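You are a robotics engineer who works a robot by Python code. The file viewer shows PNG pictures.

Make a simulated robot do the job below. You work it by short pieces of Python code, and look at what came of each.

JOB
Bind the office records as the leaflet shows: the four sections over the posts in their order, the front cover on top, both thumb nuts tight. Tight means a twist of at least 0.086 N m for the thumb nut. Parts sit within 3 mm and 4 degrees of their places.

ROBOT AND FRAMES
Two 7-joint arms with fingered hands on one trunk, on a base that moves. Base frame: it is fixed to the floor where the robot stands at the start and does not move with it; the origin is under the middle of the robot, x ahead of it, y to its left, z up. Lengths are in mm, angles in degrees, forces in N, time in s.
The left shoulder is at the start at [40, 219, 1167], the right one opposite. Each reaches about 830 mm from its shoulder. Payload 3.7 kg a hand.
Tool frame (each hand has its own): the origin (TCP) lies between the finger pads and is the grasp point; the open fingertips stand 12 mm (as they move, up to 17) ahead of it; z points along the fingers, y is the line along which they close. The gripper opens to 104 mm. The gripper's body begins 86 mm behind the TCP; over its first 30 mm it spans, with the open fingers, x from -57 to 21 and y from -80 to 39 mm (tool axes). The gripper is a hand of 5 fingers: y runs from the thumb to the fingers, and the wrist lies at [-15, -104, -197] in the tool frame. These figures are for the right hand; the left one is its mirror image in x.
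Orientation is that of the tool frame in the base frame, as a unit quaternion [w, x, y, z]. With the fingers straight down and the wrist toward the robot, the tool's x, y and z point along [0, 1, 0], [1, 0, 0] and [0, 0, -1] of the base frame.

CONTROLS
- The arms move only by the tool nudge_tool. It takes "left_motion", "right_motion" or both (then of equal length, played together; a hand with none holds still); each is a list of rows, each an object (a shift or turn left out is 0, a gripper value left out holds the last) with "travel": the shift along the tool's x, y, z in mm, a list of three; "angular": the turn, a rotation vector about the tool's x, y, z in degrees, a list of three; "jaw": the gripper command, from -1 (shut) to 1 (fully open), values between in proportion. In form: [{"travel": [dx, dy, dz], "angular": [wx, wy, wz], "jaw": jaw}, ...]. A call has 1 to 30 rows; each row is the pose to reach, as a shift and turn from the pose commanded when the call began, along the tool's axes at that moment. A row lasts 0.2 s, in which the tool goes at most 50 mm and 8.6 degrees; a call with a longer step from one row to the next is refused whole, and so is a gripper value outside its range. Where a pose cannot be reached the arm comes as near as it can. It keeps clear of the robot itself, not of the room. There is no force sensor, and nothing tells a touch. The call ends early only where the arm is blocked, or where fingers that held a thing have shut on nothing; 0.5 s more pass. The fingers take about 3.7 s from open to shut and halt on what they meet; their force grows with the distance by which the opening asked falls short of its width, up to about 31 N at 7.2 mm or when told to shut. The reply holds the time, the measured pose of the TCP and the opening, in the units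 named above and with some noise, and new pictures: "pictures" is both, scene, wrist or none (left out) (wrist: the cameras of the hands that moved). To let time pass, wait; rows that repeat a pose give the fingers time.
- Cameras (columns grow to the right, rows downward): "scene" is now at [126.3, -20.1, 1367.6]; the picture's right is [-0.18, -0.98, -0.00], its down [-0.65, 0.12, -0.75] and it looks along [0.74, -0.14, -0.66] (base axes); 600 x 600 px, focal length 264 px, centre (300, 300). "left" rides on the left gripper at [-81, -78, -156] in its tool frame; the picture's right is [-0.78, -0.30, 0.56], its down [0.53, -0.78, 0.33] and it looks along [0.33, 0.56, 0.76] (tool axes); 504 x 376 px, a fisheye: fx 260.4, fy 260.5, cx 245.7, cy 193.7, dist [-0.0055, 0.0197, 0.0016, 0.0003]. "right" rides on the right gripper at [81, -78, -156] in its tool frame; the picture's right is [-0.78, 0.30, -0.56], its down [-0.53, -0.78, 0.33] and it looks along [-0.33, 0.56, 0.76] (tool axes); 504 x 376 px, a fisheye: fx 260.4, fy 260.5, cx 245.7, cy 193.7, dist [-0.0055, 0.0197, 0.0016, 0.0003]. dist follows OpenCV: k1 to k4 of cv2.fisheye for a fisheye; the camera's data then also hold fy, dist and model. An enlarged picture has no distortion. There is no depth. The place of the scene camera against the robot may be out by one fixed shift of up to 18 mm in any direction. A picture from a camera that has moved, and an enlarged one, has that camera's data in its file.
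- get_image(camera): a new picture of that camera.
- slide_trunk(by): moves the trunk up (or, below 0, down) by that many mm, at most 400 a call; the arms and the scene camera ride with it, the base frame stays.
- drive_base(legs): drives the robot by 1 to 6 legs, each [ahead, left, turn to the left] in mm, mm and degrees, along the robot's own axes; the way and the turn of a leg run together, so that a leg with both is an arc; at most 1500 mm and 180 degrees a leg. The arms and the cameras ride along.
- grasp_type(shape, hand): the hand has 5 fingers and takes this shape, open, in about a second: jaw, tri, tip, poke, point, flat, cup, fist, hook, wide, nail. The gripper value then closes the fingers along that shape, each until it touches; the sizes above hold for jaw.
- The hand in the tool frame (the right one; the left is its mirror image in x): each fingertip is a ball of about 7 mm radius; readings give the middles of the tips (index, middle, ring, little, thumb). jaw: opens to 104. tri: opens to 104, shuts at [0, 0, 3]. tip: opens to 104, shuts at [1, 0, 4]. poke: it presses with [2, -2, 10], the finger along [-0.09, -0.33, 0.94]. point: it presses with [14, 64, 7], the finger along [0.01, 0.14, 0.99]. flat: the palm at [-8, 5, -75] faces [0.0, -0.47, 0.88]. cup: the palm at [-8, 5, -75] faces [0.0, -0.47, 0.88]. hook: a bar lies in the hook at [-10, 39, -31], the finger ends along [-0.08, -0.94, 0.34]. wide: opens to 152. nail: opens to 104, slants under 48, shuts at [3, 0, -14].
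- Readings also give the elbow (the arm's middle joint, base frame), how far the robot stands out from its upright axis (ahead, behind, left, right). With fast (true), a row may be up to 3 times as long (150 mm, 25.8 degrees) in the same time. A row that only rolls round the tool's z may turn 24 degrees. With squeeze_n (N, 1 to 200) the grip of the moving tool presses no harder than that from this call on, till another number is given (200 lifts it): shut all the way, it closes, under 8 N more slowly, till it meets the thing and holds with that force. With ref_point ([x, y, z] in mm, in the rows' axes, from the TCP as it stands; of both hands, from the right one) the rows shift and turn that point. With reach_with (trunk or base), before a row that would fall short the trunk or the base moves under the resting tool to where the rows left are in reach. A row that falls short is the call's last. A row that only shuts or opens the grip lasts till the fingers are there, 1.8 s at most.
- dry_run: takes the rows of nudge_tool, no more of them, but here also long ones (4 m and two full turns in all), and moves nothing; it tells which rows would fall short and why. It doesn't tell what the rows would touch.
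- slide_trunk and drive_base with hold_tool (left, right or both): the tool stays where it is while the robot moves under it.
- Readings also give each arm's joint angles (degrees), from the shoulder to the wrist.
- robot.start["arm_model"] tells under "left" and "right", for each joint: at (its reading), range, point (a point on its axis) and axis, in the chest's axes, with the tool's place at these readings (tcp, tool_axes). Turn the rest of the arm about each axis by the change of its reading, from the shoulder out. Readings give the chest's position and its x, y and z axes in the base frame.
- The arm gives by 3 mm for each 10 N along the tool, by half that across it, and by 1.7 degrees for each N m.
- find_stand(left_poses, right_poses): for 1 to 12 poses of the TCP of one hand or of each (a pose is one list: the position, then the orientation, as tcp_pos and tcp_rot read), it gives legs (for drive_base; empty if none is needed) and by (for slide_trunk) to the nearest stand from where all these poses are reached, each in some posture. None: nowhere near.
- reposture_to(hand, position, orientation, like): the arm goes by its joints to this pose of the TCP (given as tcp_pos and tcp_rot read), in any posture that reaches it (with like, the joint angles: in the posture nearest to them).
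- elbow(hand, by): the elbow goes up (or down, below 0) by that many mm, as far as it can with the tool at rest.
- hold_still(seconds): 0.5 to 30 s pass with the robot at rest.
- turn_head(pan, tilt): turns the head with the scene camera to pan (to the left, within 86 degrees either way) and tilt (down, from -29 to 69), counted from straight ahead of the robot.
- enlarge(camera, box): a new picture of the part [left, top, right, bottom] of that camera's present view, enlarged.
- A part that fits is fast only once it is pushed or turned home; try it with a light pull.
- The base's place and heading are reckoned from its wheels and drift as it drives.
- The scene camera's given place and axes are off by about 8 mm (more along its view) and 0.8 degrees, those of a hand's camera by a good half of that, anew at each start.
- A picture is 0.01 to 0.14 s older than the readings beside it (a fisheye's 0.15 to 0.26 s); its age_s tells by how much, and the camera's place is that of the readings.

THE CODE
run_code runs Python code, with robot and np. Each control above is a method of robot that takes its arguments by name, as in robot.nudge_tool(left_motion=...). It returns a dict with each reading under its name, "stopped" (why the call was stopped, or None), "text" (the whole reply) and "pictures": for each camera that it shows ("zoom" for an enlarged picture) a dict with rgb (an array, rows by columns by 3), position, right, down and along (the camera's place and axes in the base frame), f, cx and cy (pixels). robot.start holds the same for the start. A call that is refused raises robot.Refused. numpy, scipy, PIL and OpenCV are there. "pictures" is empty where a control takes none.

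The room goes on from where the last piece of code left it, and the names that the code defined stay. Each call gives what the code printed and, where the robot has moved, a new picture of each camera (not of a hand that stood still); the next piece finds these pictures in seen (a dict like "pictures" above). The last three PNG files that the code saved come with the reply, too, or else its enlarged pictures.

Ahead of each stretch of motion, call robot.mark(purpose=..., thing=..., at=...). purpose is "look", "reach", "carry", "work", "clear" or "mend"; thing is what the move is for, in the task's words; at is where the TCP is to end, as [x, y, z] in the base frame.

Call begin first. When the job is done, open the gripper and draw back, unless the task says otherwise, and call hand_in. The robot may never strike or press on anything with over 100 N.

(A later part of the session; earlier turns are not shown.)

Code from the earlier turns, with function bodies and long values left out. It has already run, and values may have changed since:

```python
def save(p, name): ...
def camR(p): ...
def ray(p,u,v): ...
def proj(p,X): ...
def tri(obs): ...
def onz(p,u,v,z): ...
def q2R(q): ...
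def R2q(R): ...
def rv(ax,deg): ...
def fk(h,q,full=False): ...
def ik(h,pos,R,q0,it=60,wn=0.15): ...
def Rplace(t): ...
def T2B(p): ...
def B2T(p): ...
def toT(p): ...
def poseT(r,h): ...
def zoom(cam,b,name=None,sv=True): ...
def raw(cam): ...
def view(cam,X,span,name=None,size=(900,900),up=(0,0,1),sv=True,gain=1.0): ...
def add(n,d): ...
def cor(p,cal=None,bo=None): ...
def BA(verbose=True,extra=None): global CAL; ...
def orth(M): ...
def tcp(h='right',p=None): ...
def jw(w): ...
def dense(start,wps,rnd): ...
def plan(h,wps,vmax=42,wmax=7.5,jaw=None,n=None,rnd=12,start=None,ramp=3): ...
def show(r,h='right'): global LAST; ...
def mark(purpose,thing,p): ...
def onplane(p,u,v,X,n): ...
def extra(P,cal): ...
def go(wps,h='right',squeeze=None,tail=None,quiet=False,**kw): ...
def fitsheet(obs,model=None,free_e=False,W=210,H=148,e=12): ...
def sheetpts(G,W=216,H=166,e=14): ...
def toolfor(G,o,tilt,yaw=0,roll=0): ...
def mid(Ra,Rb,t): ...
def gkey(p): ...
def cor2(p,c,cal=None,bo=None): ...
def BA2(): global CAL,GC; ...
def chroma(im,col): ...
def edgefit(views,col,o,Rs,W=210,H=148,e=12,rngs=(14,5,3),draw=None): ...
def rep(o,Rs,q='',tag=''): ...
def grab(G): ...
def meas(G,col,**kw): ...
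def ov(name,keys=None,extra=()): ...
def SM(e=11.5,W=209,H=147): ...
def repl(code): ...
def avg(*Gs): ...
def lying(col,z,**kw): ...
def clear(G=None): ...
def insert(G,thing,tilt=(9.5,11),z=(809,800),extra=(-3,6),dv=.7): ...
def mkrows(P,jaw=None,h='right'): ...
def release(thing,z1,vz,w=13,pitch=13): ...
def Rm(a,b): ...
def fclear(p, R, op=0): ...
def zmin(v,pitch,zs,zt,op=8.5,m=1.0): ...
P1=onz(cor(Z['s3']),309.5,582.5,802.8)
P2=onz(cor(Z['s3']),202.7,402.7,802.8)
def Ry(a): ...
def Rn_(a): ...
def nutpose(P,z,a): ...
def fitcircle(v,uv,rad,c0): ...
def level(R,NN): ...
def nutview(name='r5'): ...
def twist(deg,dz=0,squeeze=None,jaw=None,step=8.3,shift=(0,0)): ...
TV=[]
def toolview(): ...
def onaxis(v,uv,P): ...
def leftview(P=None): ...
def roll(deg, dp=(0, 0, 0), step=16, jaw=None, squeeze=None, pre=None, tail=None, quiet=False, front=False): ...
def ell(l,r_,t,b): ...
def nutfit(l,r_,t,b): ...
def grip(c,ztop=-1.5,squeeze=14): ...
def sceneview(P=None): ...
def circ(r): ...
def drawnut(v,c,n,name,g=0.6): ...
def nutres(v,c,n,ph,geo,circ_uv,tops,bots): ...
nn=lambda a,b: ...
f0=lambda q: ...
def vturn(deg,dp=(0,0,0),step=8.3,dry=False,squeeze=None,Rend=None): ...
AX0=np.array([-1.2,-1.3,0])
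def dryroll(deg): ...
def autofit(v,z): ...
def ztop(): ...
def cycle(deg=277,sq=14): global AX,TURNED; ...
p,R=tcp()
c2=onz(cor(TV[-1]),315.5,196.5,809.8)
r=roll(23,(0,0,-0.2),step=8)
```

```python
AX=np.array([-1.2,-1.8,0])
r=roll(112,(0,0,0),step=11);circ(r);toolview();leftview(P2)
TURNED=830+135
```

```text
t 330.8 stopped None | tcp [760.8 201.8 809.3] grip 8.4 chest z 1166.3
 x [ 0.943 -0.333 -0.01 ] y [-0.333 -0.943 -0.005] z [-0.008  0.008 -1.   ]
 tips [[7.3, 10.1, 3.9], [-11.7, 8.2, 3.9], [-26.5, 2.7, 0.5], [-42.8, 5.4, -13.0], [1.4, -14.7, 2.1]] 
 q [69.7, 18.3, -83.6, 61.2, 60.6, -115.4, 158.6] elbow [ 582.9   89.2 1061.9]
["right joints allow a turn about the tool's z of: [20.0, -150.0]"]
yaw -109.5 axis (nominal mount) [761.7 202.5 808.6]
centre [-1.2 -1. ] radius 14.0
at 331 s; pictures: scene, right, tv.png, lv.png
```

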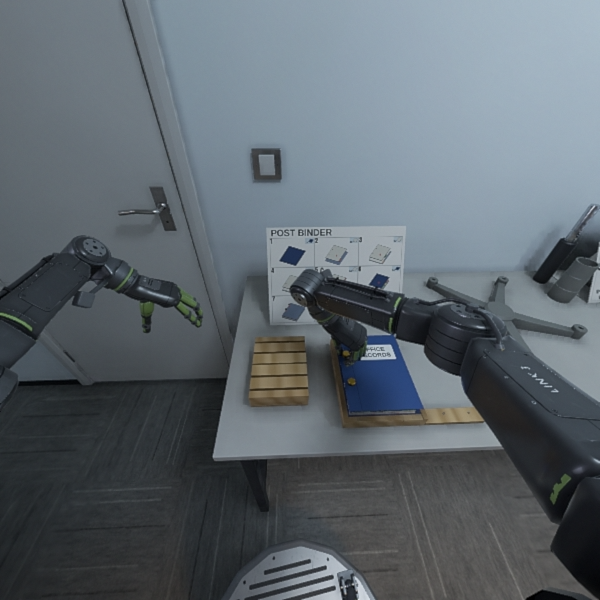

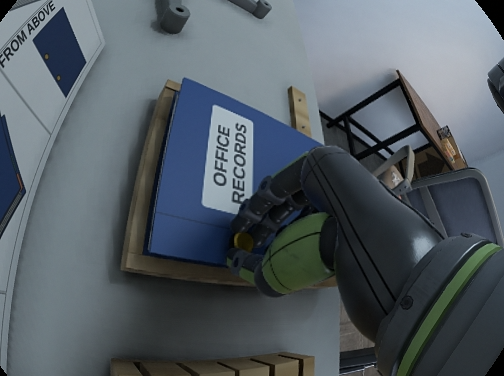

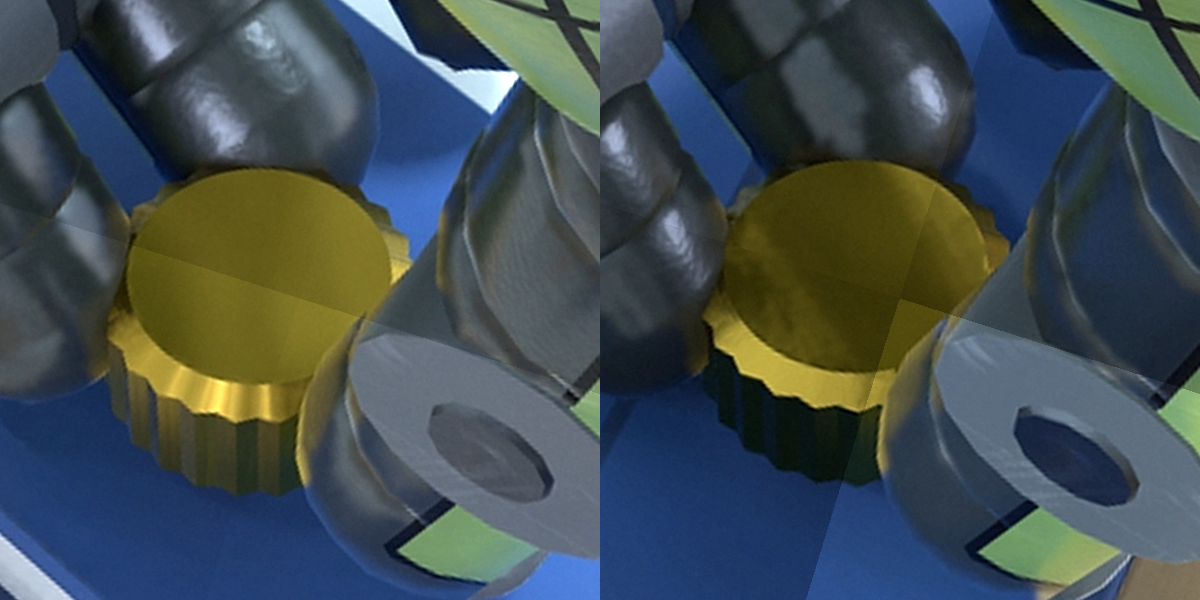

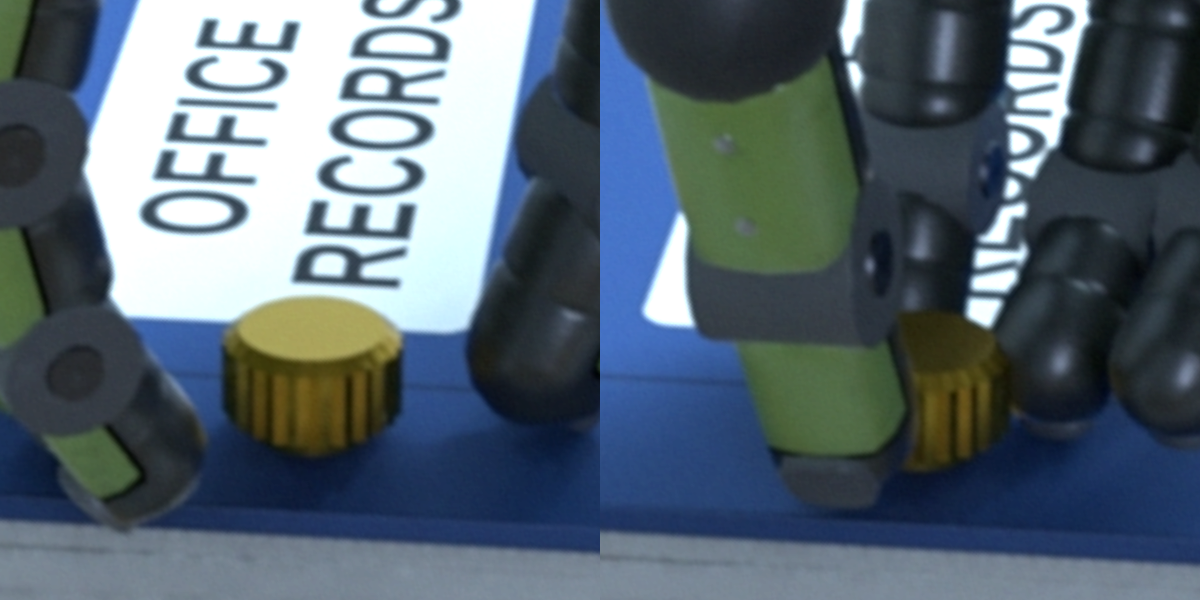

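```python
AX=np.array([-1.0,-1.5,0])
r=roll(-272,(0,0,0.3),front=True,pre=[jw(30)])
r=robot.hold_still(seconds=0.5);show(r)
toolview();leftview(P2);c=autofit(TV[-1],809.6);p,R=tcp();print(c,R.T@(c-p))
```

```text
t 336.4 stopped None | tcp [761.7 202.1 810.4] grip 31.3 chest z 1166.2
 x [-0.296 -0.955 -0.007] y [-0.955  0.296  0.009] z [-0.007  0.01  -1.   ]
 tips [[5.7, 21.6, 3.9], [-10.9, 22.0, 2.4], [-26.3, 22.0, -0.2], [-42.5, 23.5, -12.4], [0.7, -23.3, 2.9]] 
 q [77.4, 17.3, -100.4, 31.0, 119.2, -101.9, -142.2] elbow [ 596.6   94.4 1095.1]
["right joints allow a turn about the tool's z of: [100.0, -40.0]"]
yaw 162.8 axis (nominal mount) [762.  201.1 809.6]
t 336.9 stopped None | tcp [761.8 202.4 809.7] grip 31.3 chest z 1166.2
 x [-0.298 -0.955 -0.006] y [-0.955  0.298  0.009] z [-0.007  0.008 -1.   ]
 tips [[5.7, 21.6, 3.9], [-10.9, 22.0, 2.4], [-26.3, 22.0, -0.2], [-42.5, 23.5, -12.4], [0.7, -23.3, 2.9]] 
 q [77.4, 17.1, -100.4, 30.8, 119.2, -101.9, -142.2] elbow [ 599.    97.2 1094.5]
box 87 171 319 263 centre 246.5 283
[762.6 201.8 809.6] [ 0.3 -1.   0.1]
at 337 s; pictures: scene, right, tv.png, lv.png
```

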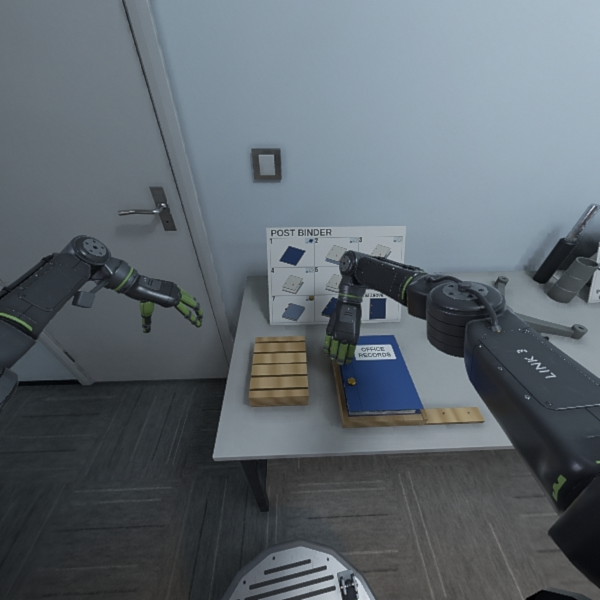

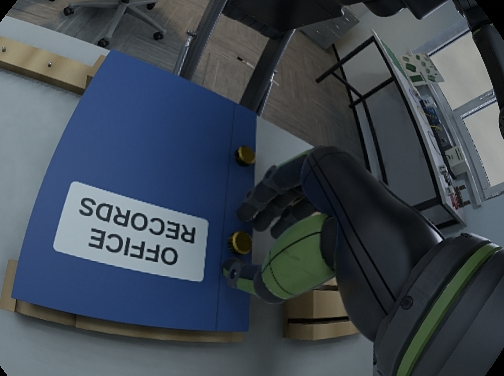

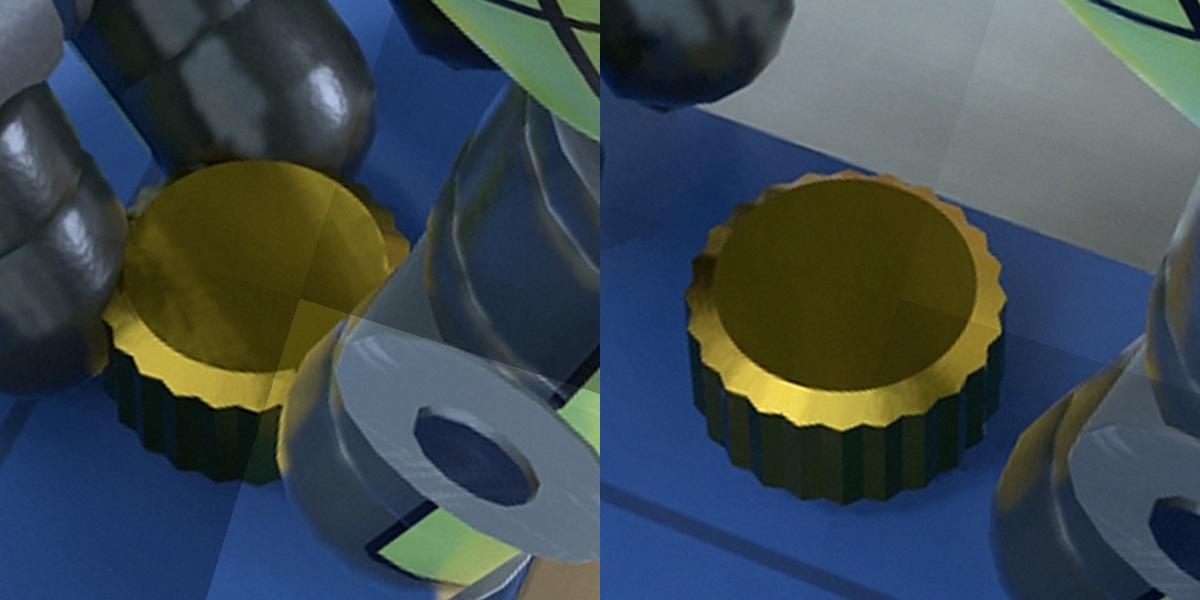

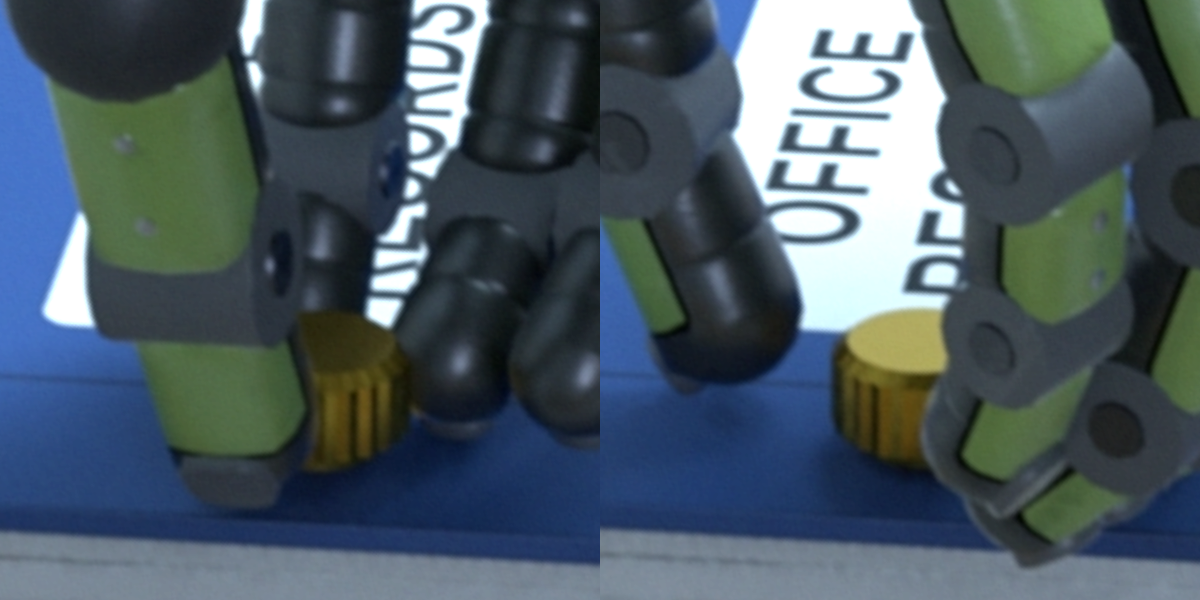

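```python
r=grip(c,808.5-c[2],22);a=circ(r);toolview()
assert np.linalg.norm(a-[-0.8,-1.6,0])<2
AX=(a+np.array([-0.8,-1.6,0]))/2
r=roll(112,(0,0,-0.3),step=11);circ(r);toolview()
```

```text
t 338.8 stopped None | tcp [763.9 202.2 808.6] grip 6.5 chest z 1165.7
 x [-0.3   -0.954 -0.006] y [-0.954  0.299  0.006] z [-0.004  0.008 -1.   ]
 tips [[6.5, 11.0, 3.5], [-12.4, 11.3, 4.0], [-26.9, 5.3, -0.9], [-42.1, 7.6, -11.6], [0.3, -12.8, 3.0]] 
 q [77.2, 17.0, -100.4, 30.3, 119.0, -101.8, -142.5] elbow [ 596.3   97.1 1093.2]
["right joints allow a turn about the tool's z of: [100.0, -40.0]"]
centre [-3.1  0.8] radius 14.0
Traceback (most recent call last):
  File "code155", line 3, in <module>
    assert np.linalg.norm(a-[-0.8,-1.6,0])<2
           ^^^^^^^^^^^^^^^^^^^^^^^^^^^^^^^^^
AssertionError
at 339 s; pictures: scene, right, tv.png
```

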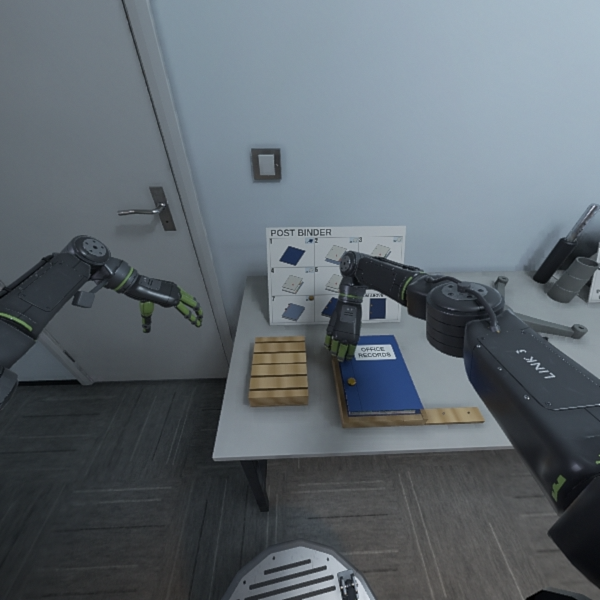

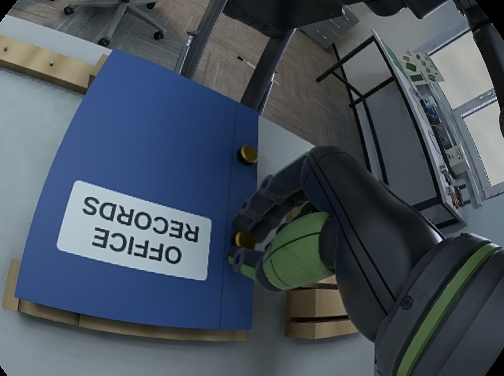

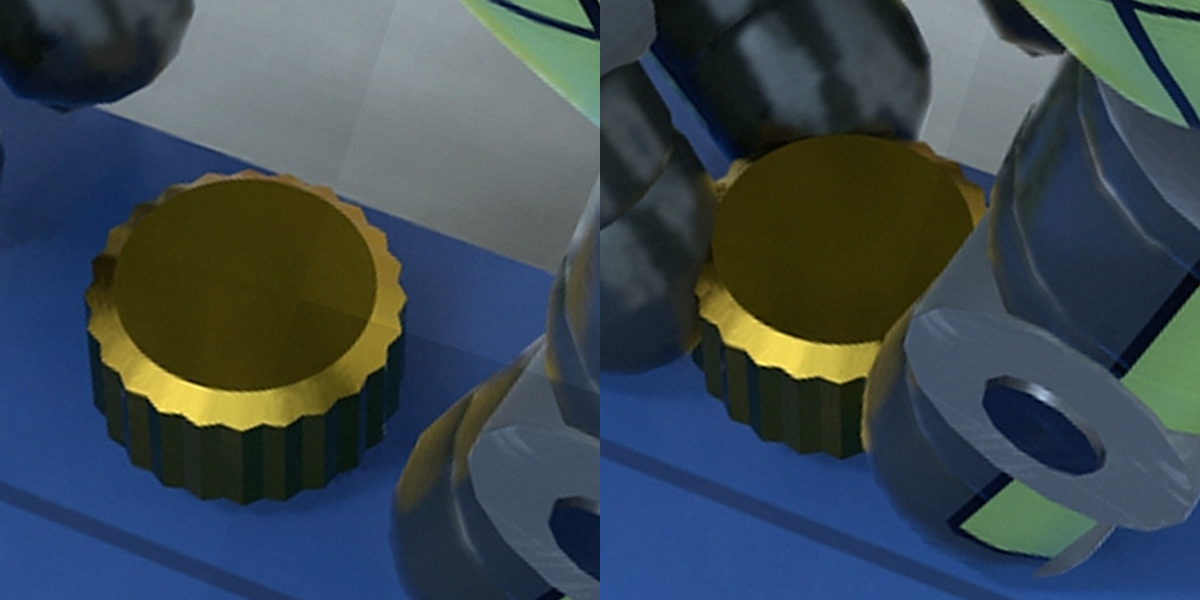

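```python
AX=np.array([-1.3,-1.0,0])
r=roll(112,(-0.7,0.6,-0.3),step=11,front=True);circ(r);toolview()
```

```text
t 341.9 stopped None | tcp [760.9 200.2 807.9] grip 5.8 chest z 1163.5
 x [-0.775  0.632  0.004] y [ 0.632  0.775 -0.007] z [-0.007 -0.003 -1.   ]
 tips [[7.1, 10.1, 4.3], [-10.2, 10.6, 3.9], [-26.9, 5.3, -0.9], [-42.1, 7.6, -11.6], [-0.8, -13.0, 2.7]] 
 q [92.8, 50.0, -124.2, 94.3, 88.2, -21.1, 2.2] elbow [ 534.5  -71.5 1160.7]
["right joints allow a turn about the tool's z of: [0.0, 0.0]"]
yaw 50.8 axis (nominal mount) [760.4 200.4 807.2]
centre [-1.8  0.3] radius 13.3
at 342 s; pictures: scene, right, tv.png
```

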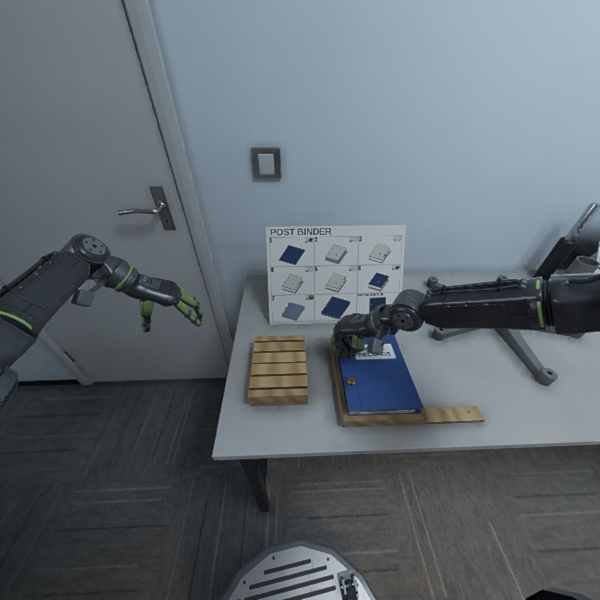

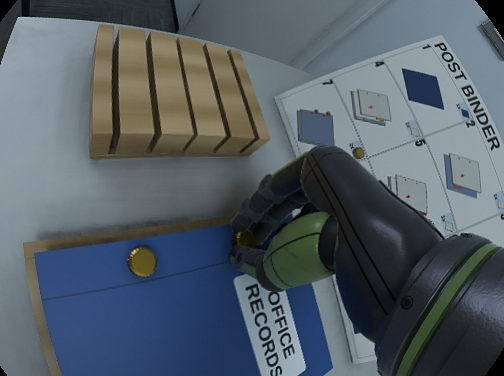

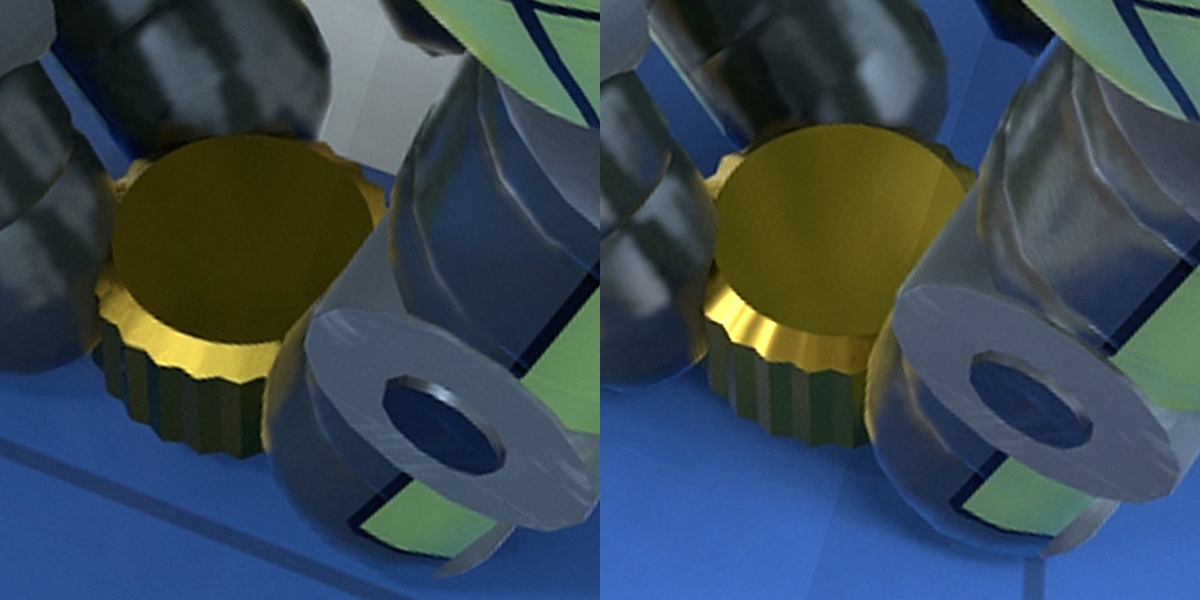

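```python
AX=np.array([-1.5,-0.4,0])
r=roll(52,(0.6,0.2,0),step=10,front=True);circ(r);toolview()
```

```text
t 343.7 stopped None | tcp [760.2 200.9 808.2] grip 5.9 chest z 1166.9
 x [0.019 1.    0.004] y [ 1.    -0.019 -0.011] z [-0.01   0.004 -1.   ]
 tips [[7.1, 10.1, 4.3], [-10.2, 10.6, 3.9], [-26.9, 5.3, -0.9], [-42.1, 7.6, -11.6], [-0.5, -12.5, 3.2]] 
 q [76.3, 47.6, -102.9, 104.5, 35.3, -62.1, 86.1] elbow [ 538.9  -59.7 1111.4]
["right joints allow a turn about the tool's z of: [130.0, -40.0]"]
yaw -1.1 axis (nominal mount) [760.7 201.2 807.5]
centre [-1.8  0.5] radius 13.1
at 344 s; pictures: scene, right, tv.png
```

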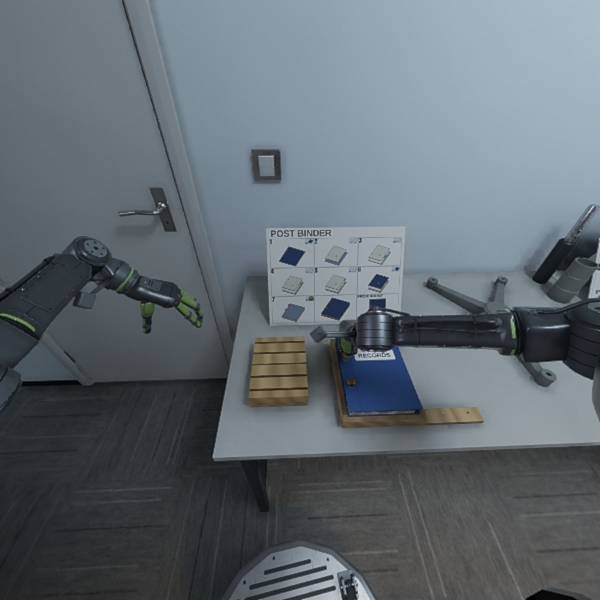

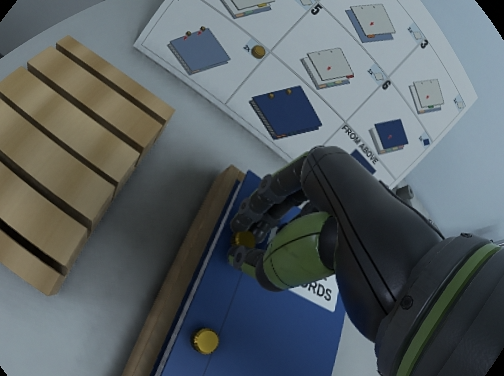

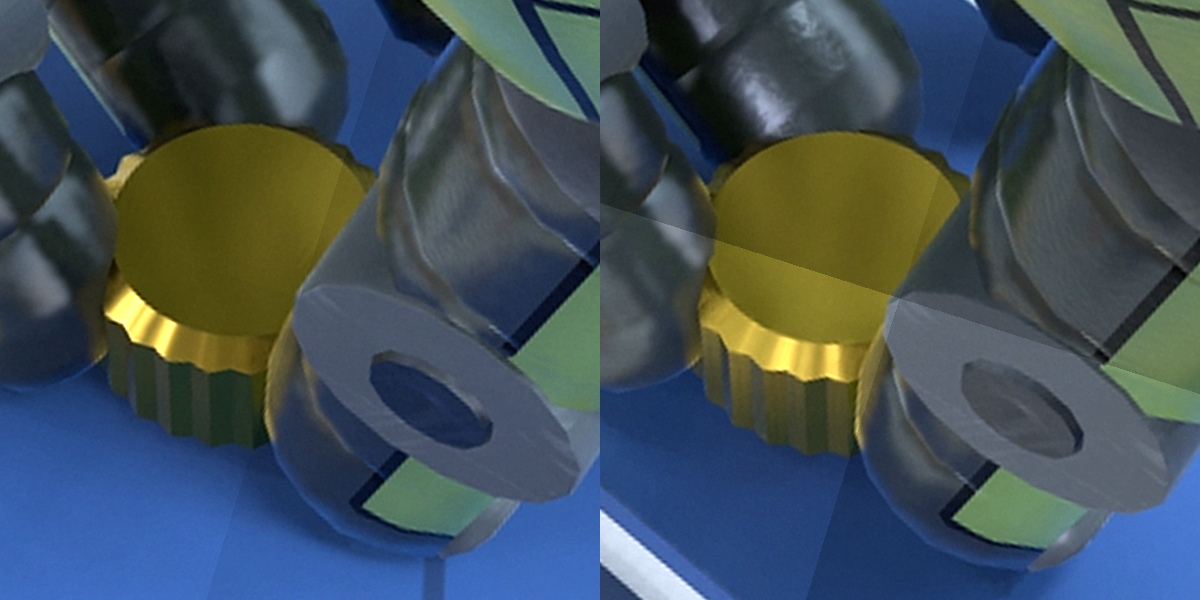

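```python
r=roll(52,(1.0,0,0),step=10,front=True);circ(r);toolview()
```

```text
t 345.6 stopped None | tcp [761.8 202.  807.5] grip 5.9 chest z 1165.4
 x [ 0.804  0.594 -0.006] y [ 0.594 -0.804 -0.01 ] z [-0.011  0.005 -1.   ]
 tips [[7.1, 10.1, 4.3], [-10.2, 10.6, 3.9], [-26.9, 5.3, -0.9], [-42.1, 7.6, -11.6], [2.0, -12.3, 2.6]] 
 q [72.6, 32.0, -95.0, 91.6, 44.4, -97.7, 125.2] elbow [ 573.6   13.9 1081. ]
["right joints allow a turn about the tool's z of: [80.0, -90.0]"]
yaw -53.5 axis (nominal mount) [762.3 201.8 806.8]
centre [-1.8  0.4] radius 13.2
at 346 s; pictures: scene, right, tv.png
```

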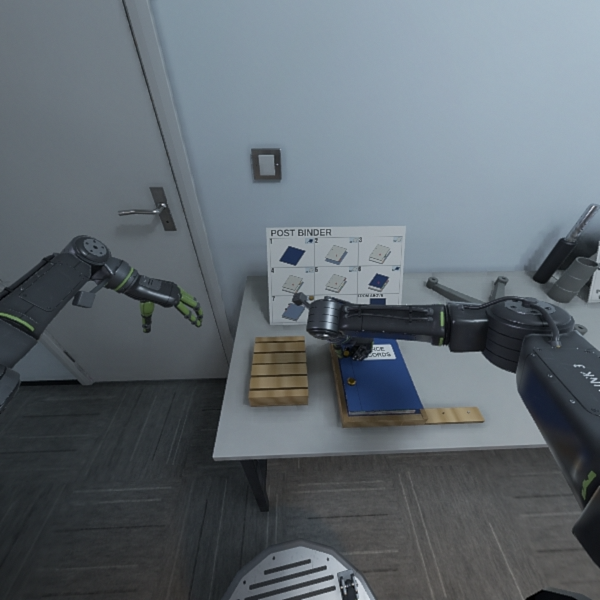

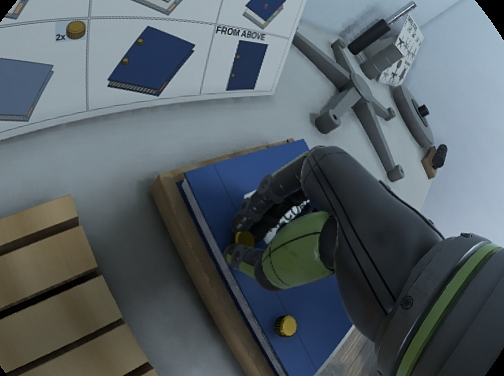

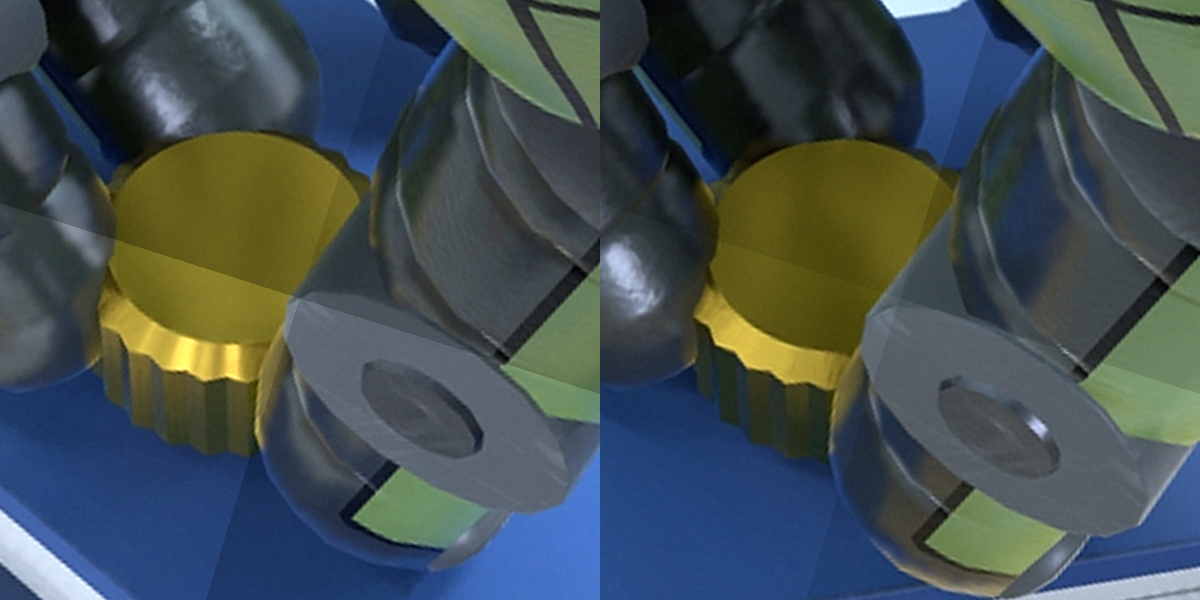

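```python
r=roll(52,(-0.6,-0.5,0.2),step=10,front=True);circ(r);toolview()
v=view('left',(P1+P2)/2+[0,0,3],130,'lb',gain=1.6,size=(1300,500))
```

```text
t 347.9 stopped None | tcp [762.9 202.7 807.6] grip 6.3 chest z 1166.9
 x [ 0.965 -0.264 -0.01 ] y [-0.264 -0.965 -0.001] z [-0.01   0.003 -1.   ]
 tips [[7.2, 10.8, 4.1], [-10.7, 11.0, 4.0], [-26.9, 5.3, -0.9], [-42.1, 7.6, -11.6], [1.3, -12.2, 2.4]] 
 q [69.1, 18.5, -83.3, 62.9, 58.0, -115.0, 155.7] elbow [ 583.8   84.8 1059.4]
["right joints allow a turn about the tool's z of: [30.0, -150.0]"]
yaw -105.3 axis (nominal mount) [763.1 202.1 806.9]
centre [-1.9  0.9] radius 13.4
at 348 s; pictures: scene, right, tv.png, lb.png
```

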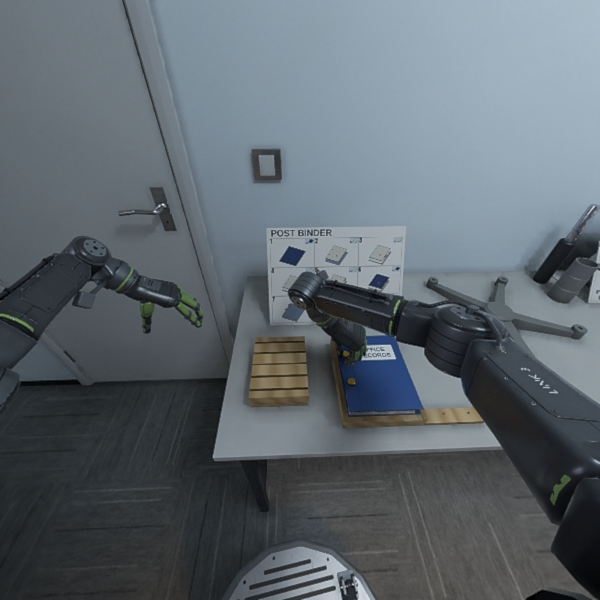

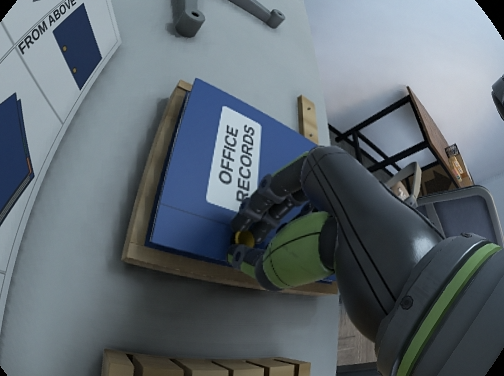

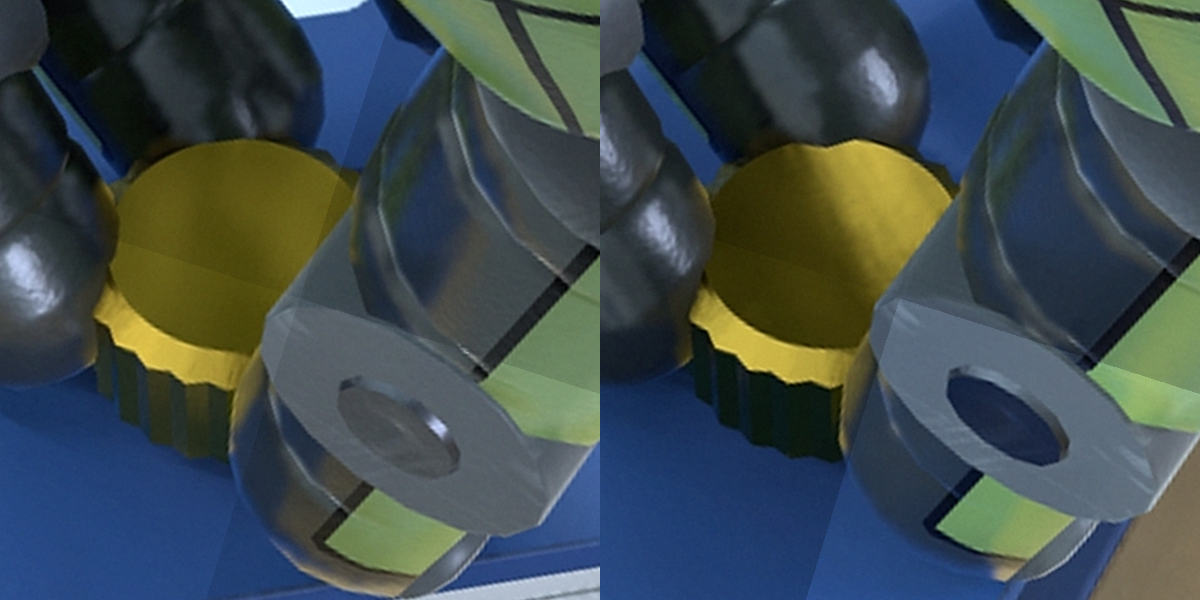

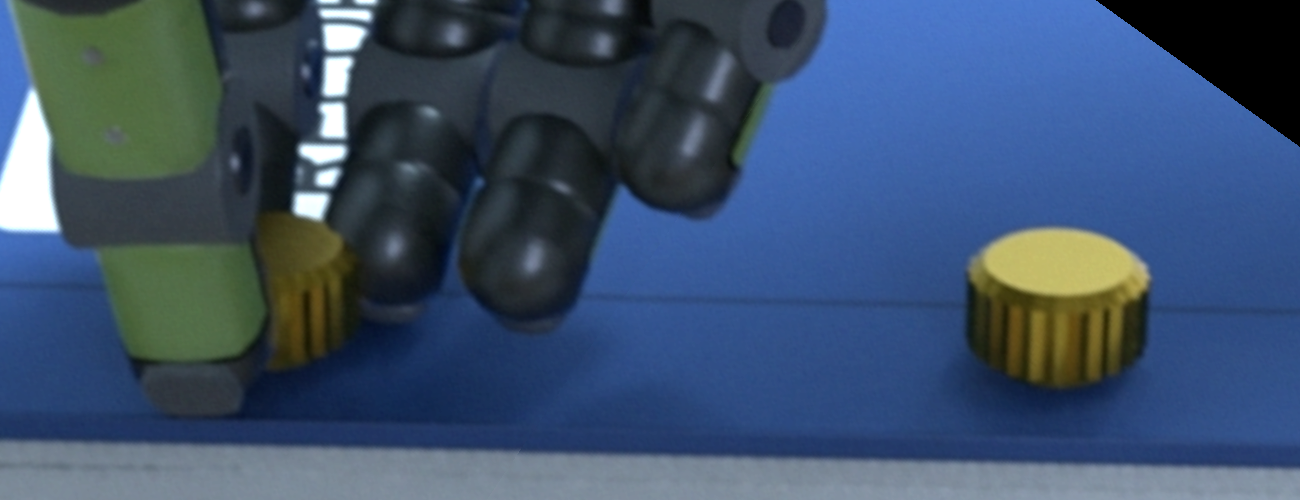

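```python
AX=np.array([-1.0,-1.5,0])
p,R=tcp()
r=roll(-215,(-0.8,-0.8,1.0),front=True,pre=[jw(30)])
r=robot.hold_still(seconds=0.5);show(r)
toolview();c=autofit(TV[-1],809.1);p,R=tcp();print(c,R.T@(c-p))
```

```text
t 353.3 stopped None | tcp [763.4 203.  807.1] grip 31.3 chest z 1166.4
 x [-0.942 -0.335  0.002] y [-0.335  0.942  0.001] z [-0.002  0.001 -1.   ]
 tips [[6.7, 22.2, 3.8], [-10.8, 22.3, 4.3], [-28.2, 23.0, -0.4], [-43.2, 24.1, -12.7], [1.1, -23.2, 3.5]] 
 q [74.4, 39.2, -93.5, 61.8, 124.7, -69.1, -91.4] elbow [ 558.9  -22.  1094.6]
["right joints allow a turn about the tool's z of: [50.0, -90.0]"]
yaw 109.6 axis (nominal mount) [762.9 202.2 806.4]
t 353.8 stopped None | tcp [763.3 203.2 807.2] grip 31.3 chest z 1166.4
 x [-0.942 -0.335  0.002] y [-0.335  0.942  0.002] z [-0.002  0.001 -1.   ]
 tips [[6.7, 22.2, 3.8], [-10.8, 22.3, 4.3], [-28.2, 23.0, -0.4], [-43.2, 24.1, -12.7], [1.1, -23.2, 3.5]] 
 q [74.4, 39.2, -93.5, 61.8, 124.7, -69.1, -91.4] elbow [ 558.9  -22.  1094.6]
box 111 169 318 262 centre 270.0 281
[764.  200.4 809.1] [ 0.3 -2.9 -1.9]
at 354 s; pictures: scene, right, tv.png
```

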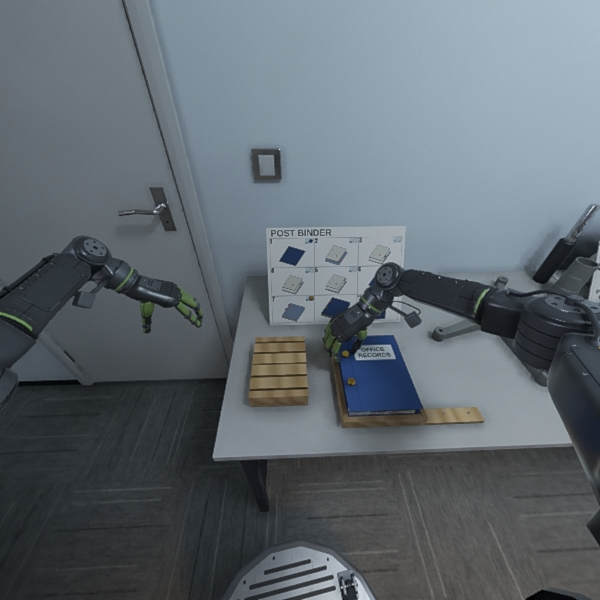

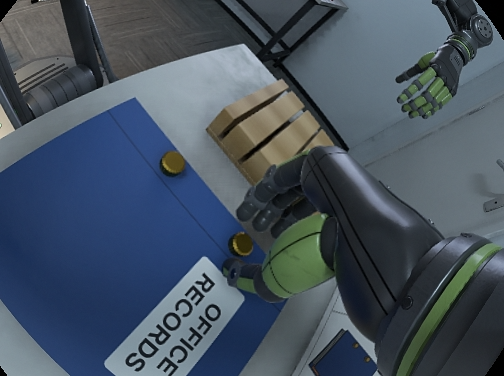

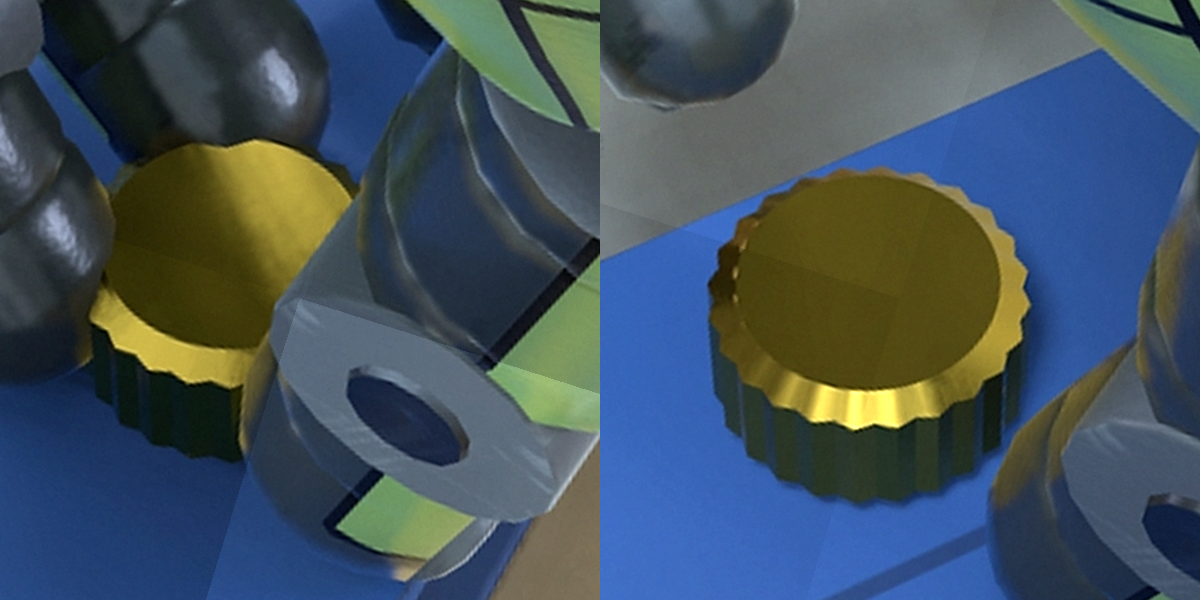

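```python
c=nutfit(137,400,176,389)
r=grip(c,808.3-c[2],24);a=circ(r);toolview()
```

```text
[764.2 201.  808.3] [-0.1 -2.4 -1.1] tilt [0.6 0.1] 0.0
t 356.1 stopped None | tcp [763.2 203.1 808.7] grip 5.6 chest z 1166.4
 x [-0.942 -0.335  0.002] y [-0.335  0.942  0.003] z [-0.003  0.002 -1.   ]
 tips [[7.1, 7.9, 3.8], [-12.1, 6.5, 4.4], [-28.3, 0.6, 1.3], [-43.3, 3.3, -12.0], [0.7, -14.9, 1.6]] 
 q [74.5, 39.3, -93.4, 61.8, 124.8, -69.2, -91.3] elbow [ 558.9  -22.  1094.6]
["right joints allow a turn about the tool's z of: [50.0, -90.0]"]
centre [-1.8 -1.9] radius 13.3
at 356 s; pictures: scene, right, tv.png
```

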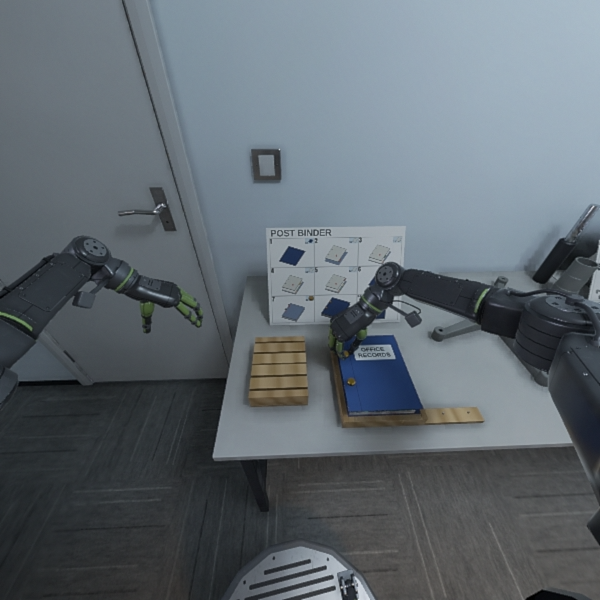

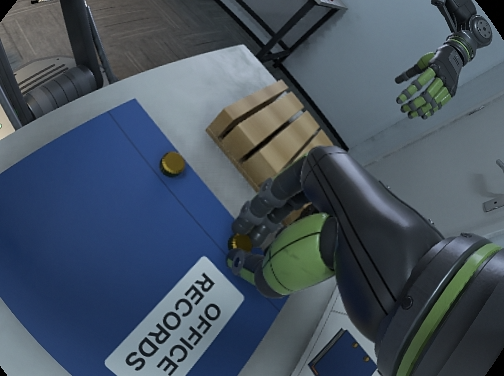

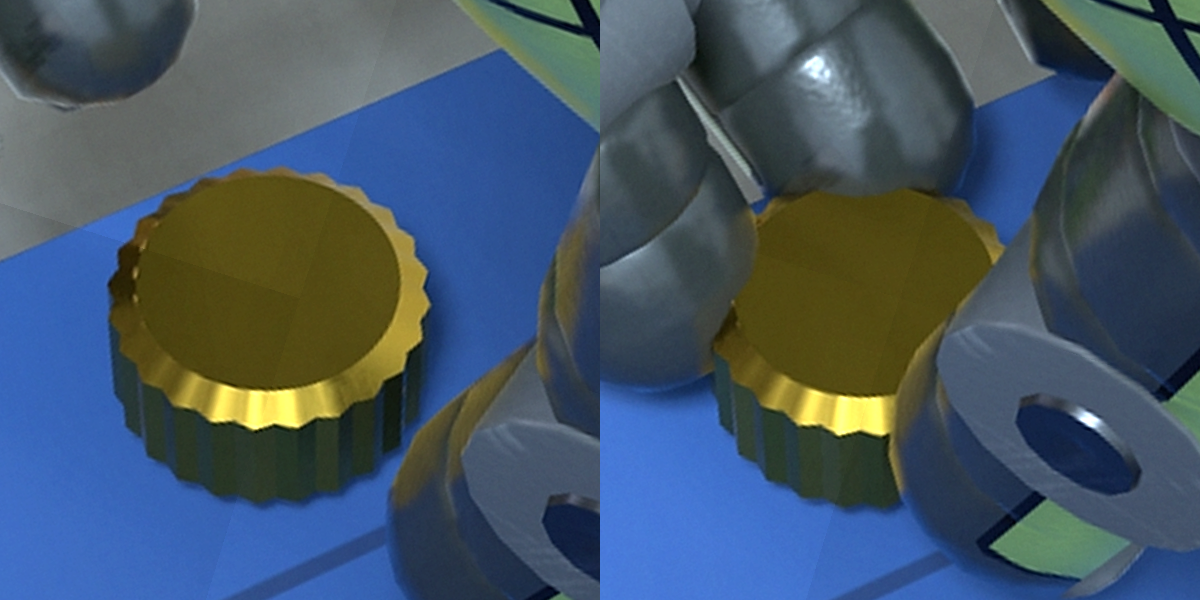

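```python
AX=np.array([-1.2,-1.8,0])
r=roll(37,(0.3,0,-0.8),step=9,front=True);circ(r);toolview()
```

```text
t 358.0 stopped None | tcp [764.  202.  809.8] grip 5.0 chest z 1167.2
 x [-0.955  0.297  0.002] y [0.297 0.955 0.005] z [-0.001  0.005 -1.   ]
 tips [[12.7, 2.4, 3.1], [-9.9, 8.2, 3.8], [-28.3, 0.6, 1.3], [-43.3, 3.3, -12.0], [0.3, -14.9, 2.5]] 
 q [77.1, 50.5, -100.5, 83.0, 113.1, -39.3, -48.3] elbow [ 529.2  -73.9 1117.2]
["right joints allow a turn about the tool's z of: [10.0, -120.0]"]
yaw 72.7 axis (nominal mount) [763.1 201.3 809.1]
centre [-0.3 -1.4] radius 13.5
at 358 s; pictures: scene, right, tv.png
```

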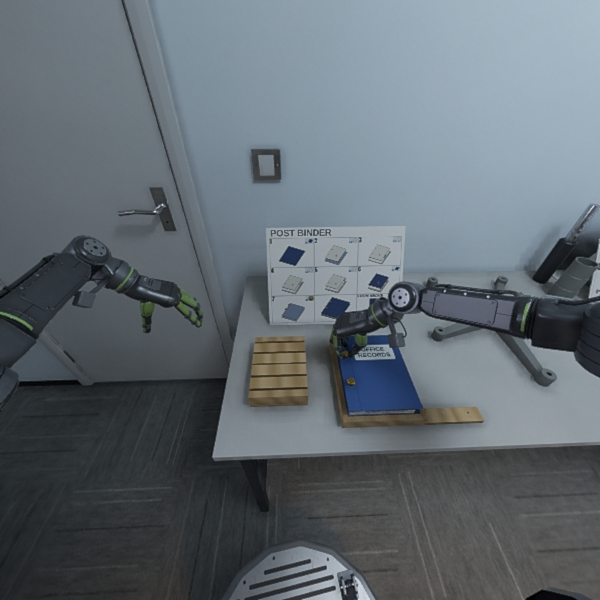

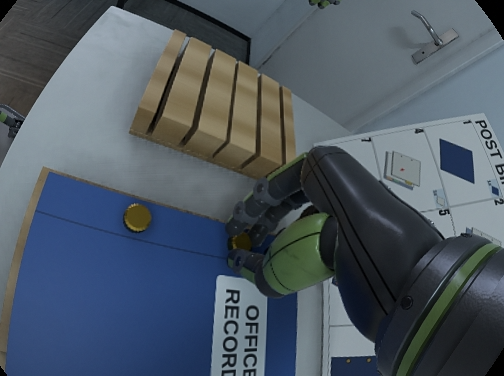

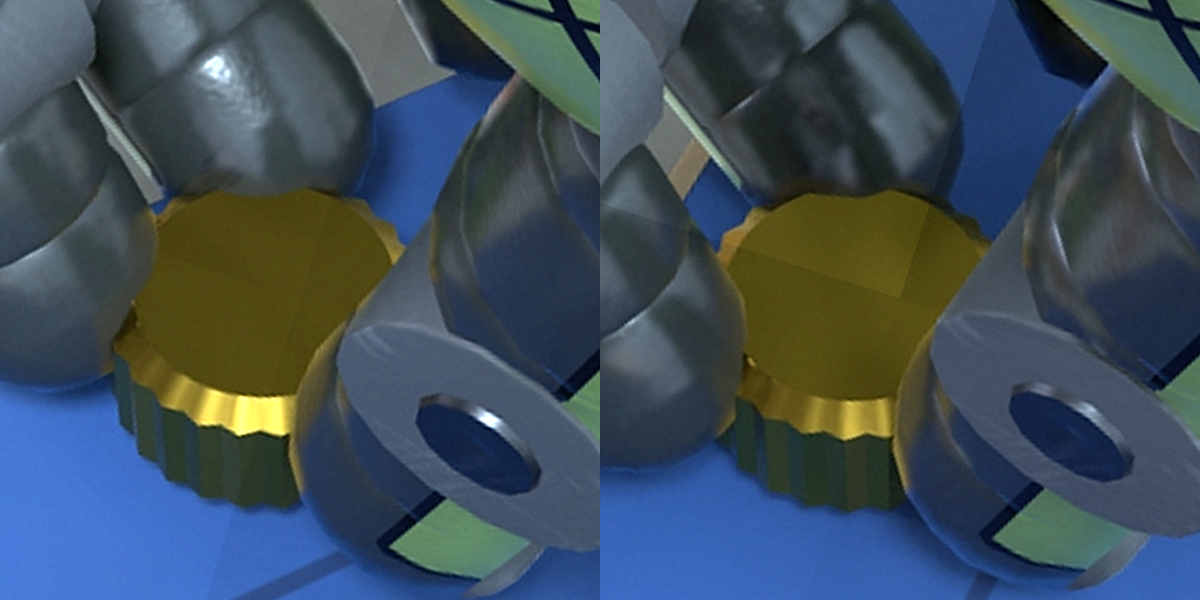

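```python
AX=np.array([-0.6,-1.6,0])
r=roll(8,(0,0,-0.3),step=6,front=True);circ(r);toolview()
```

```text
t 359.0 stopped None | tcp [762.6 207.5 809.9] grip 5.6 chest z 1165.4
 x [-0.906  0.423  0.006] y [0.423 0.906 0.007] z [-0.003  0.009 -1.   ]
 tips [[8.0, 1.3, 1.4], [-8.9, 9.1, 4.8], [-28.3, 0.6, 1.3], [-43.3, 3.3, -12.0], [6.8, -10.9, 0.3]] 
 q [80.9, 51.3, -106.6, 87.5, 107.3, -32.5, -34.1] elbow [ 530.8  -77.4 1128.6]
["right joints allow a turn about the tool's z of: [0.0, -130.0]"]
yaw 65.0 axis (nominal mount) [761.2 207.3 809.2]
centre [-4.5 -3.6] radius 13.5
at 359 s; pictures: scene, right, tv.png
```

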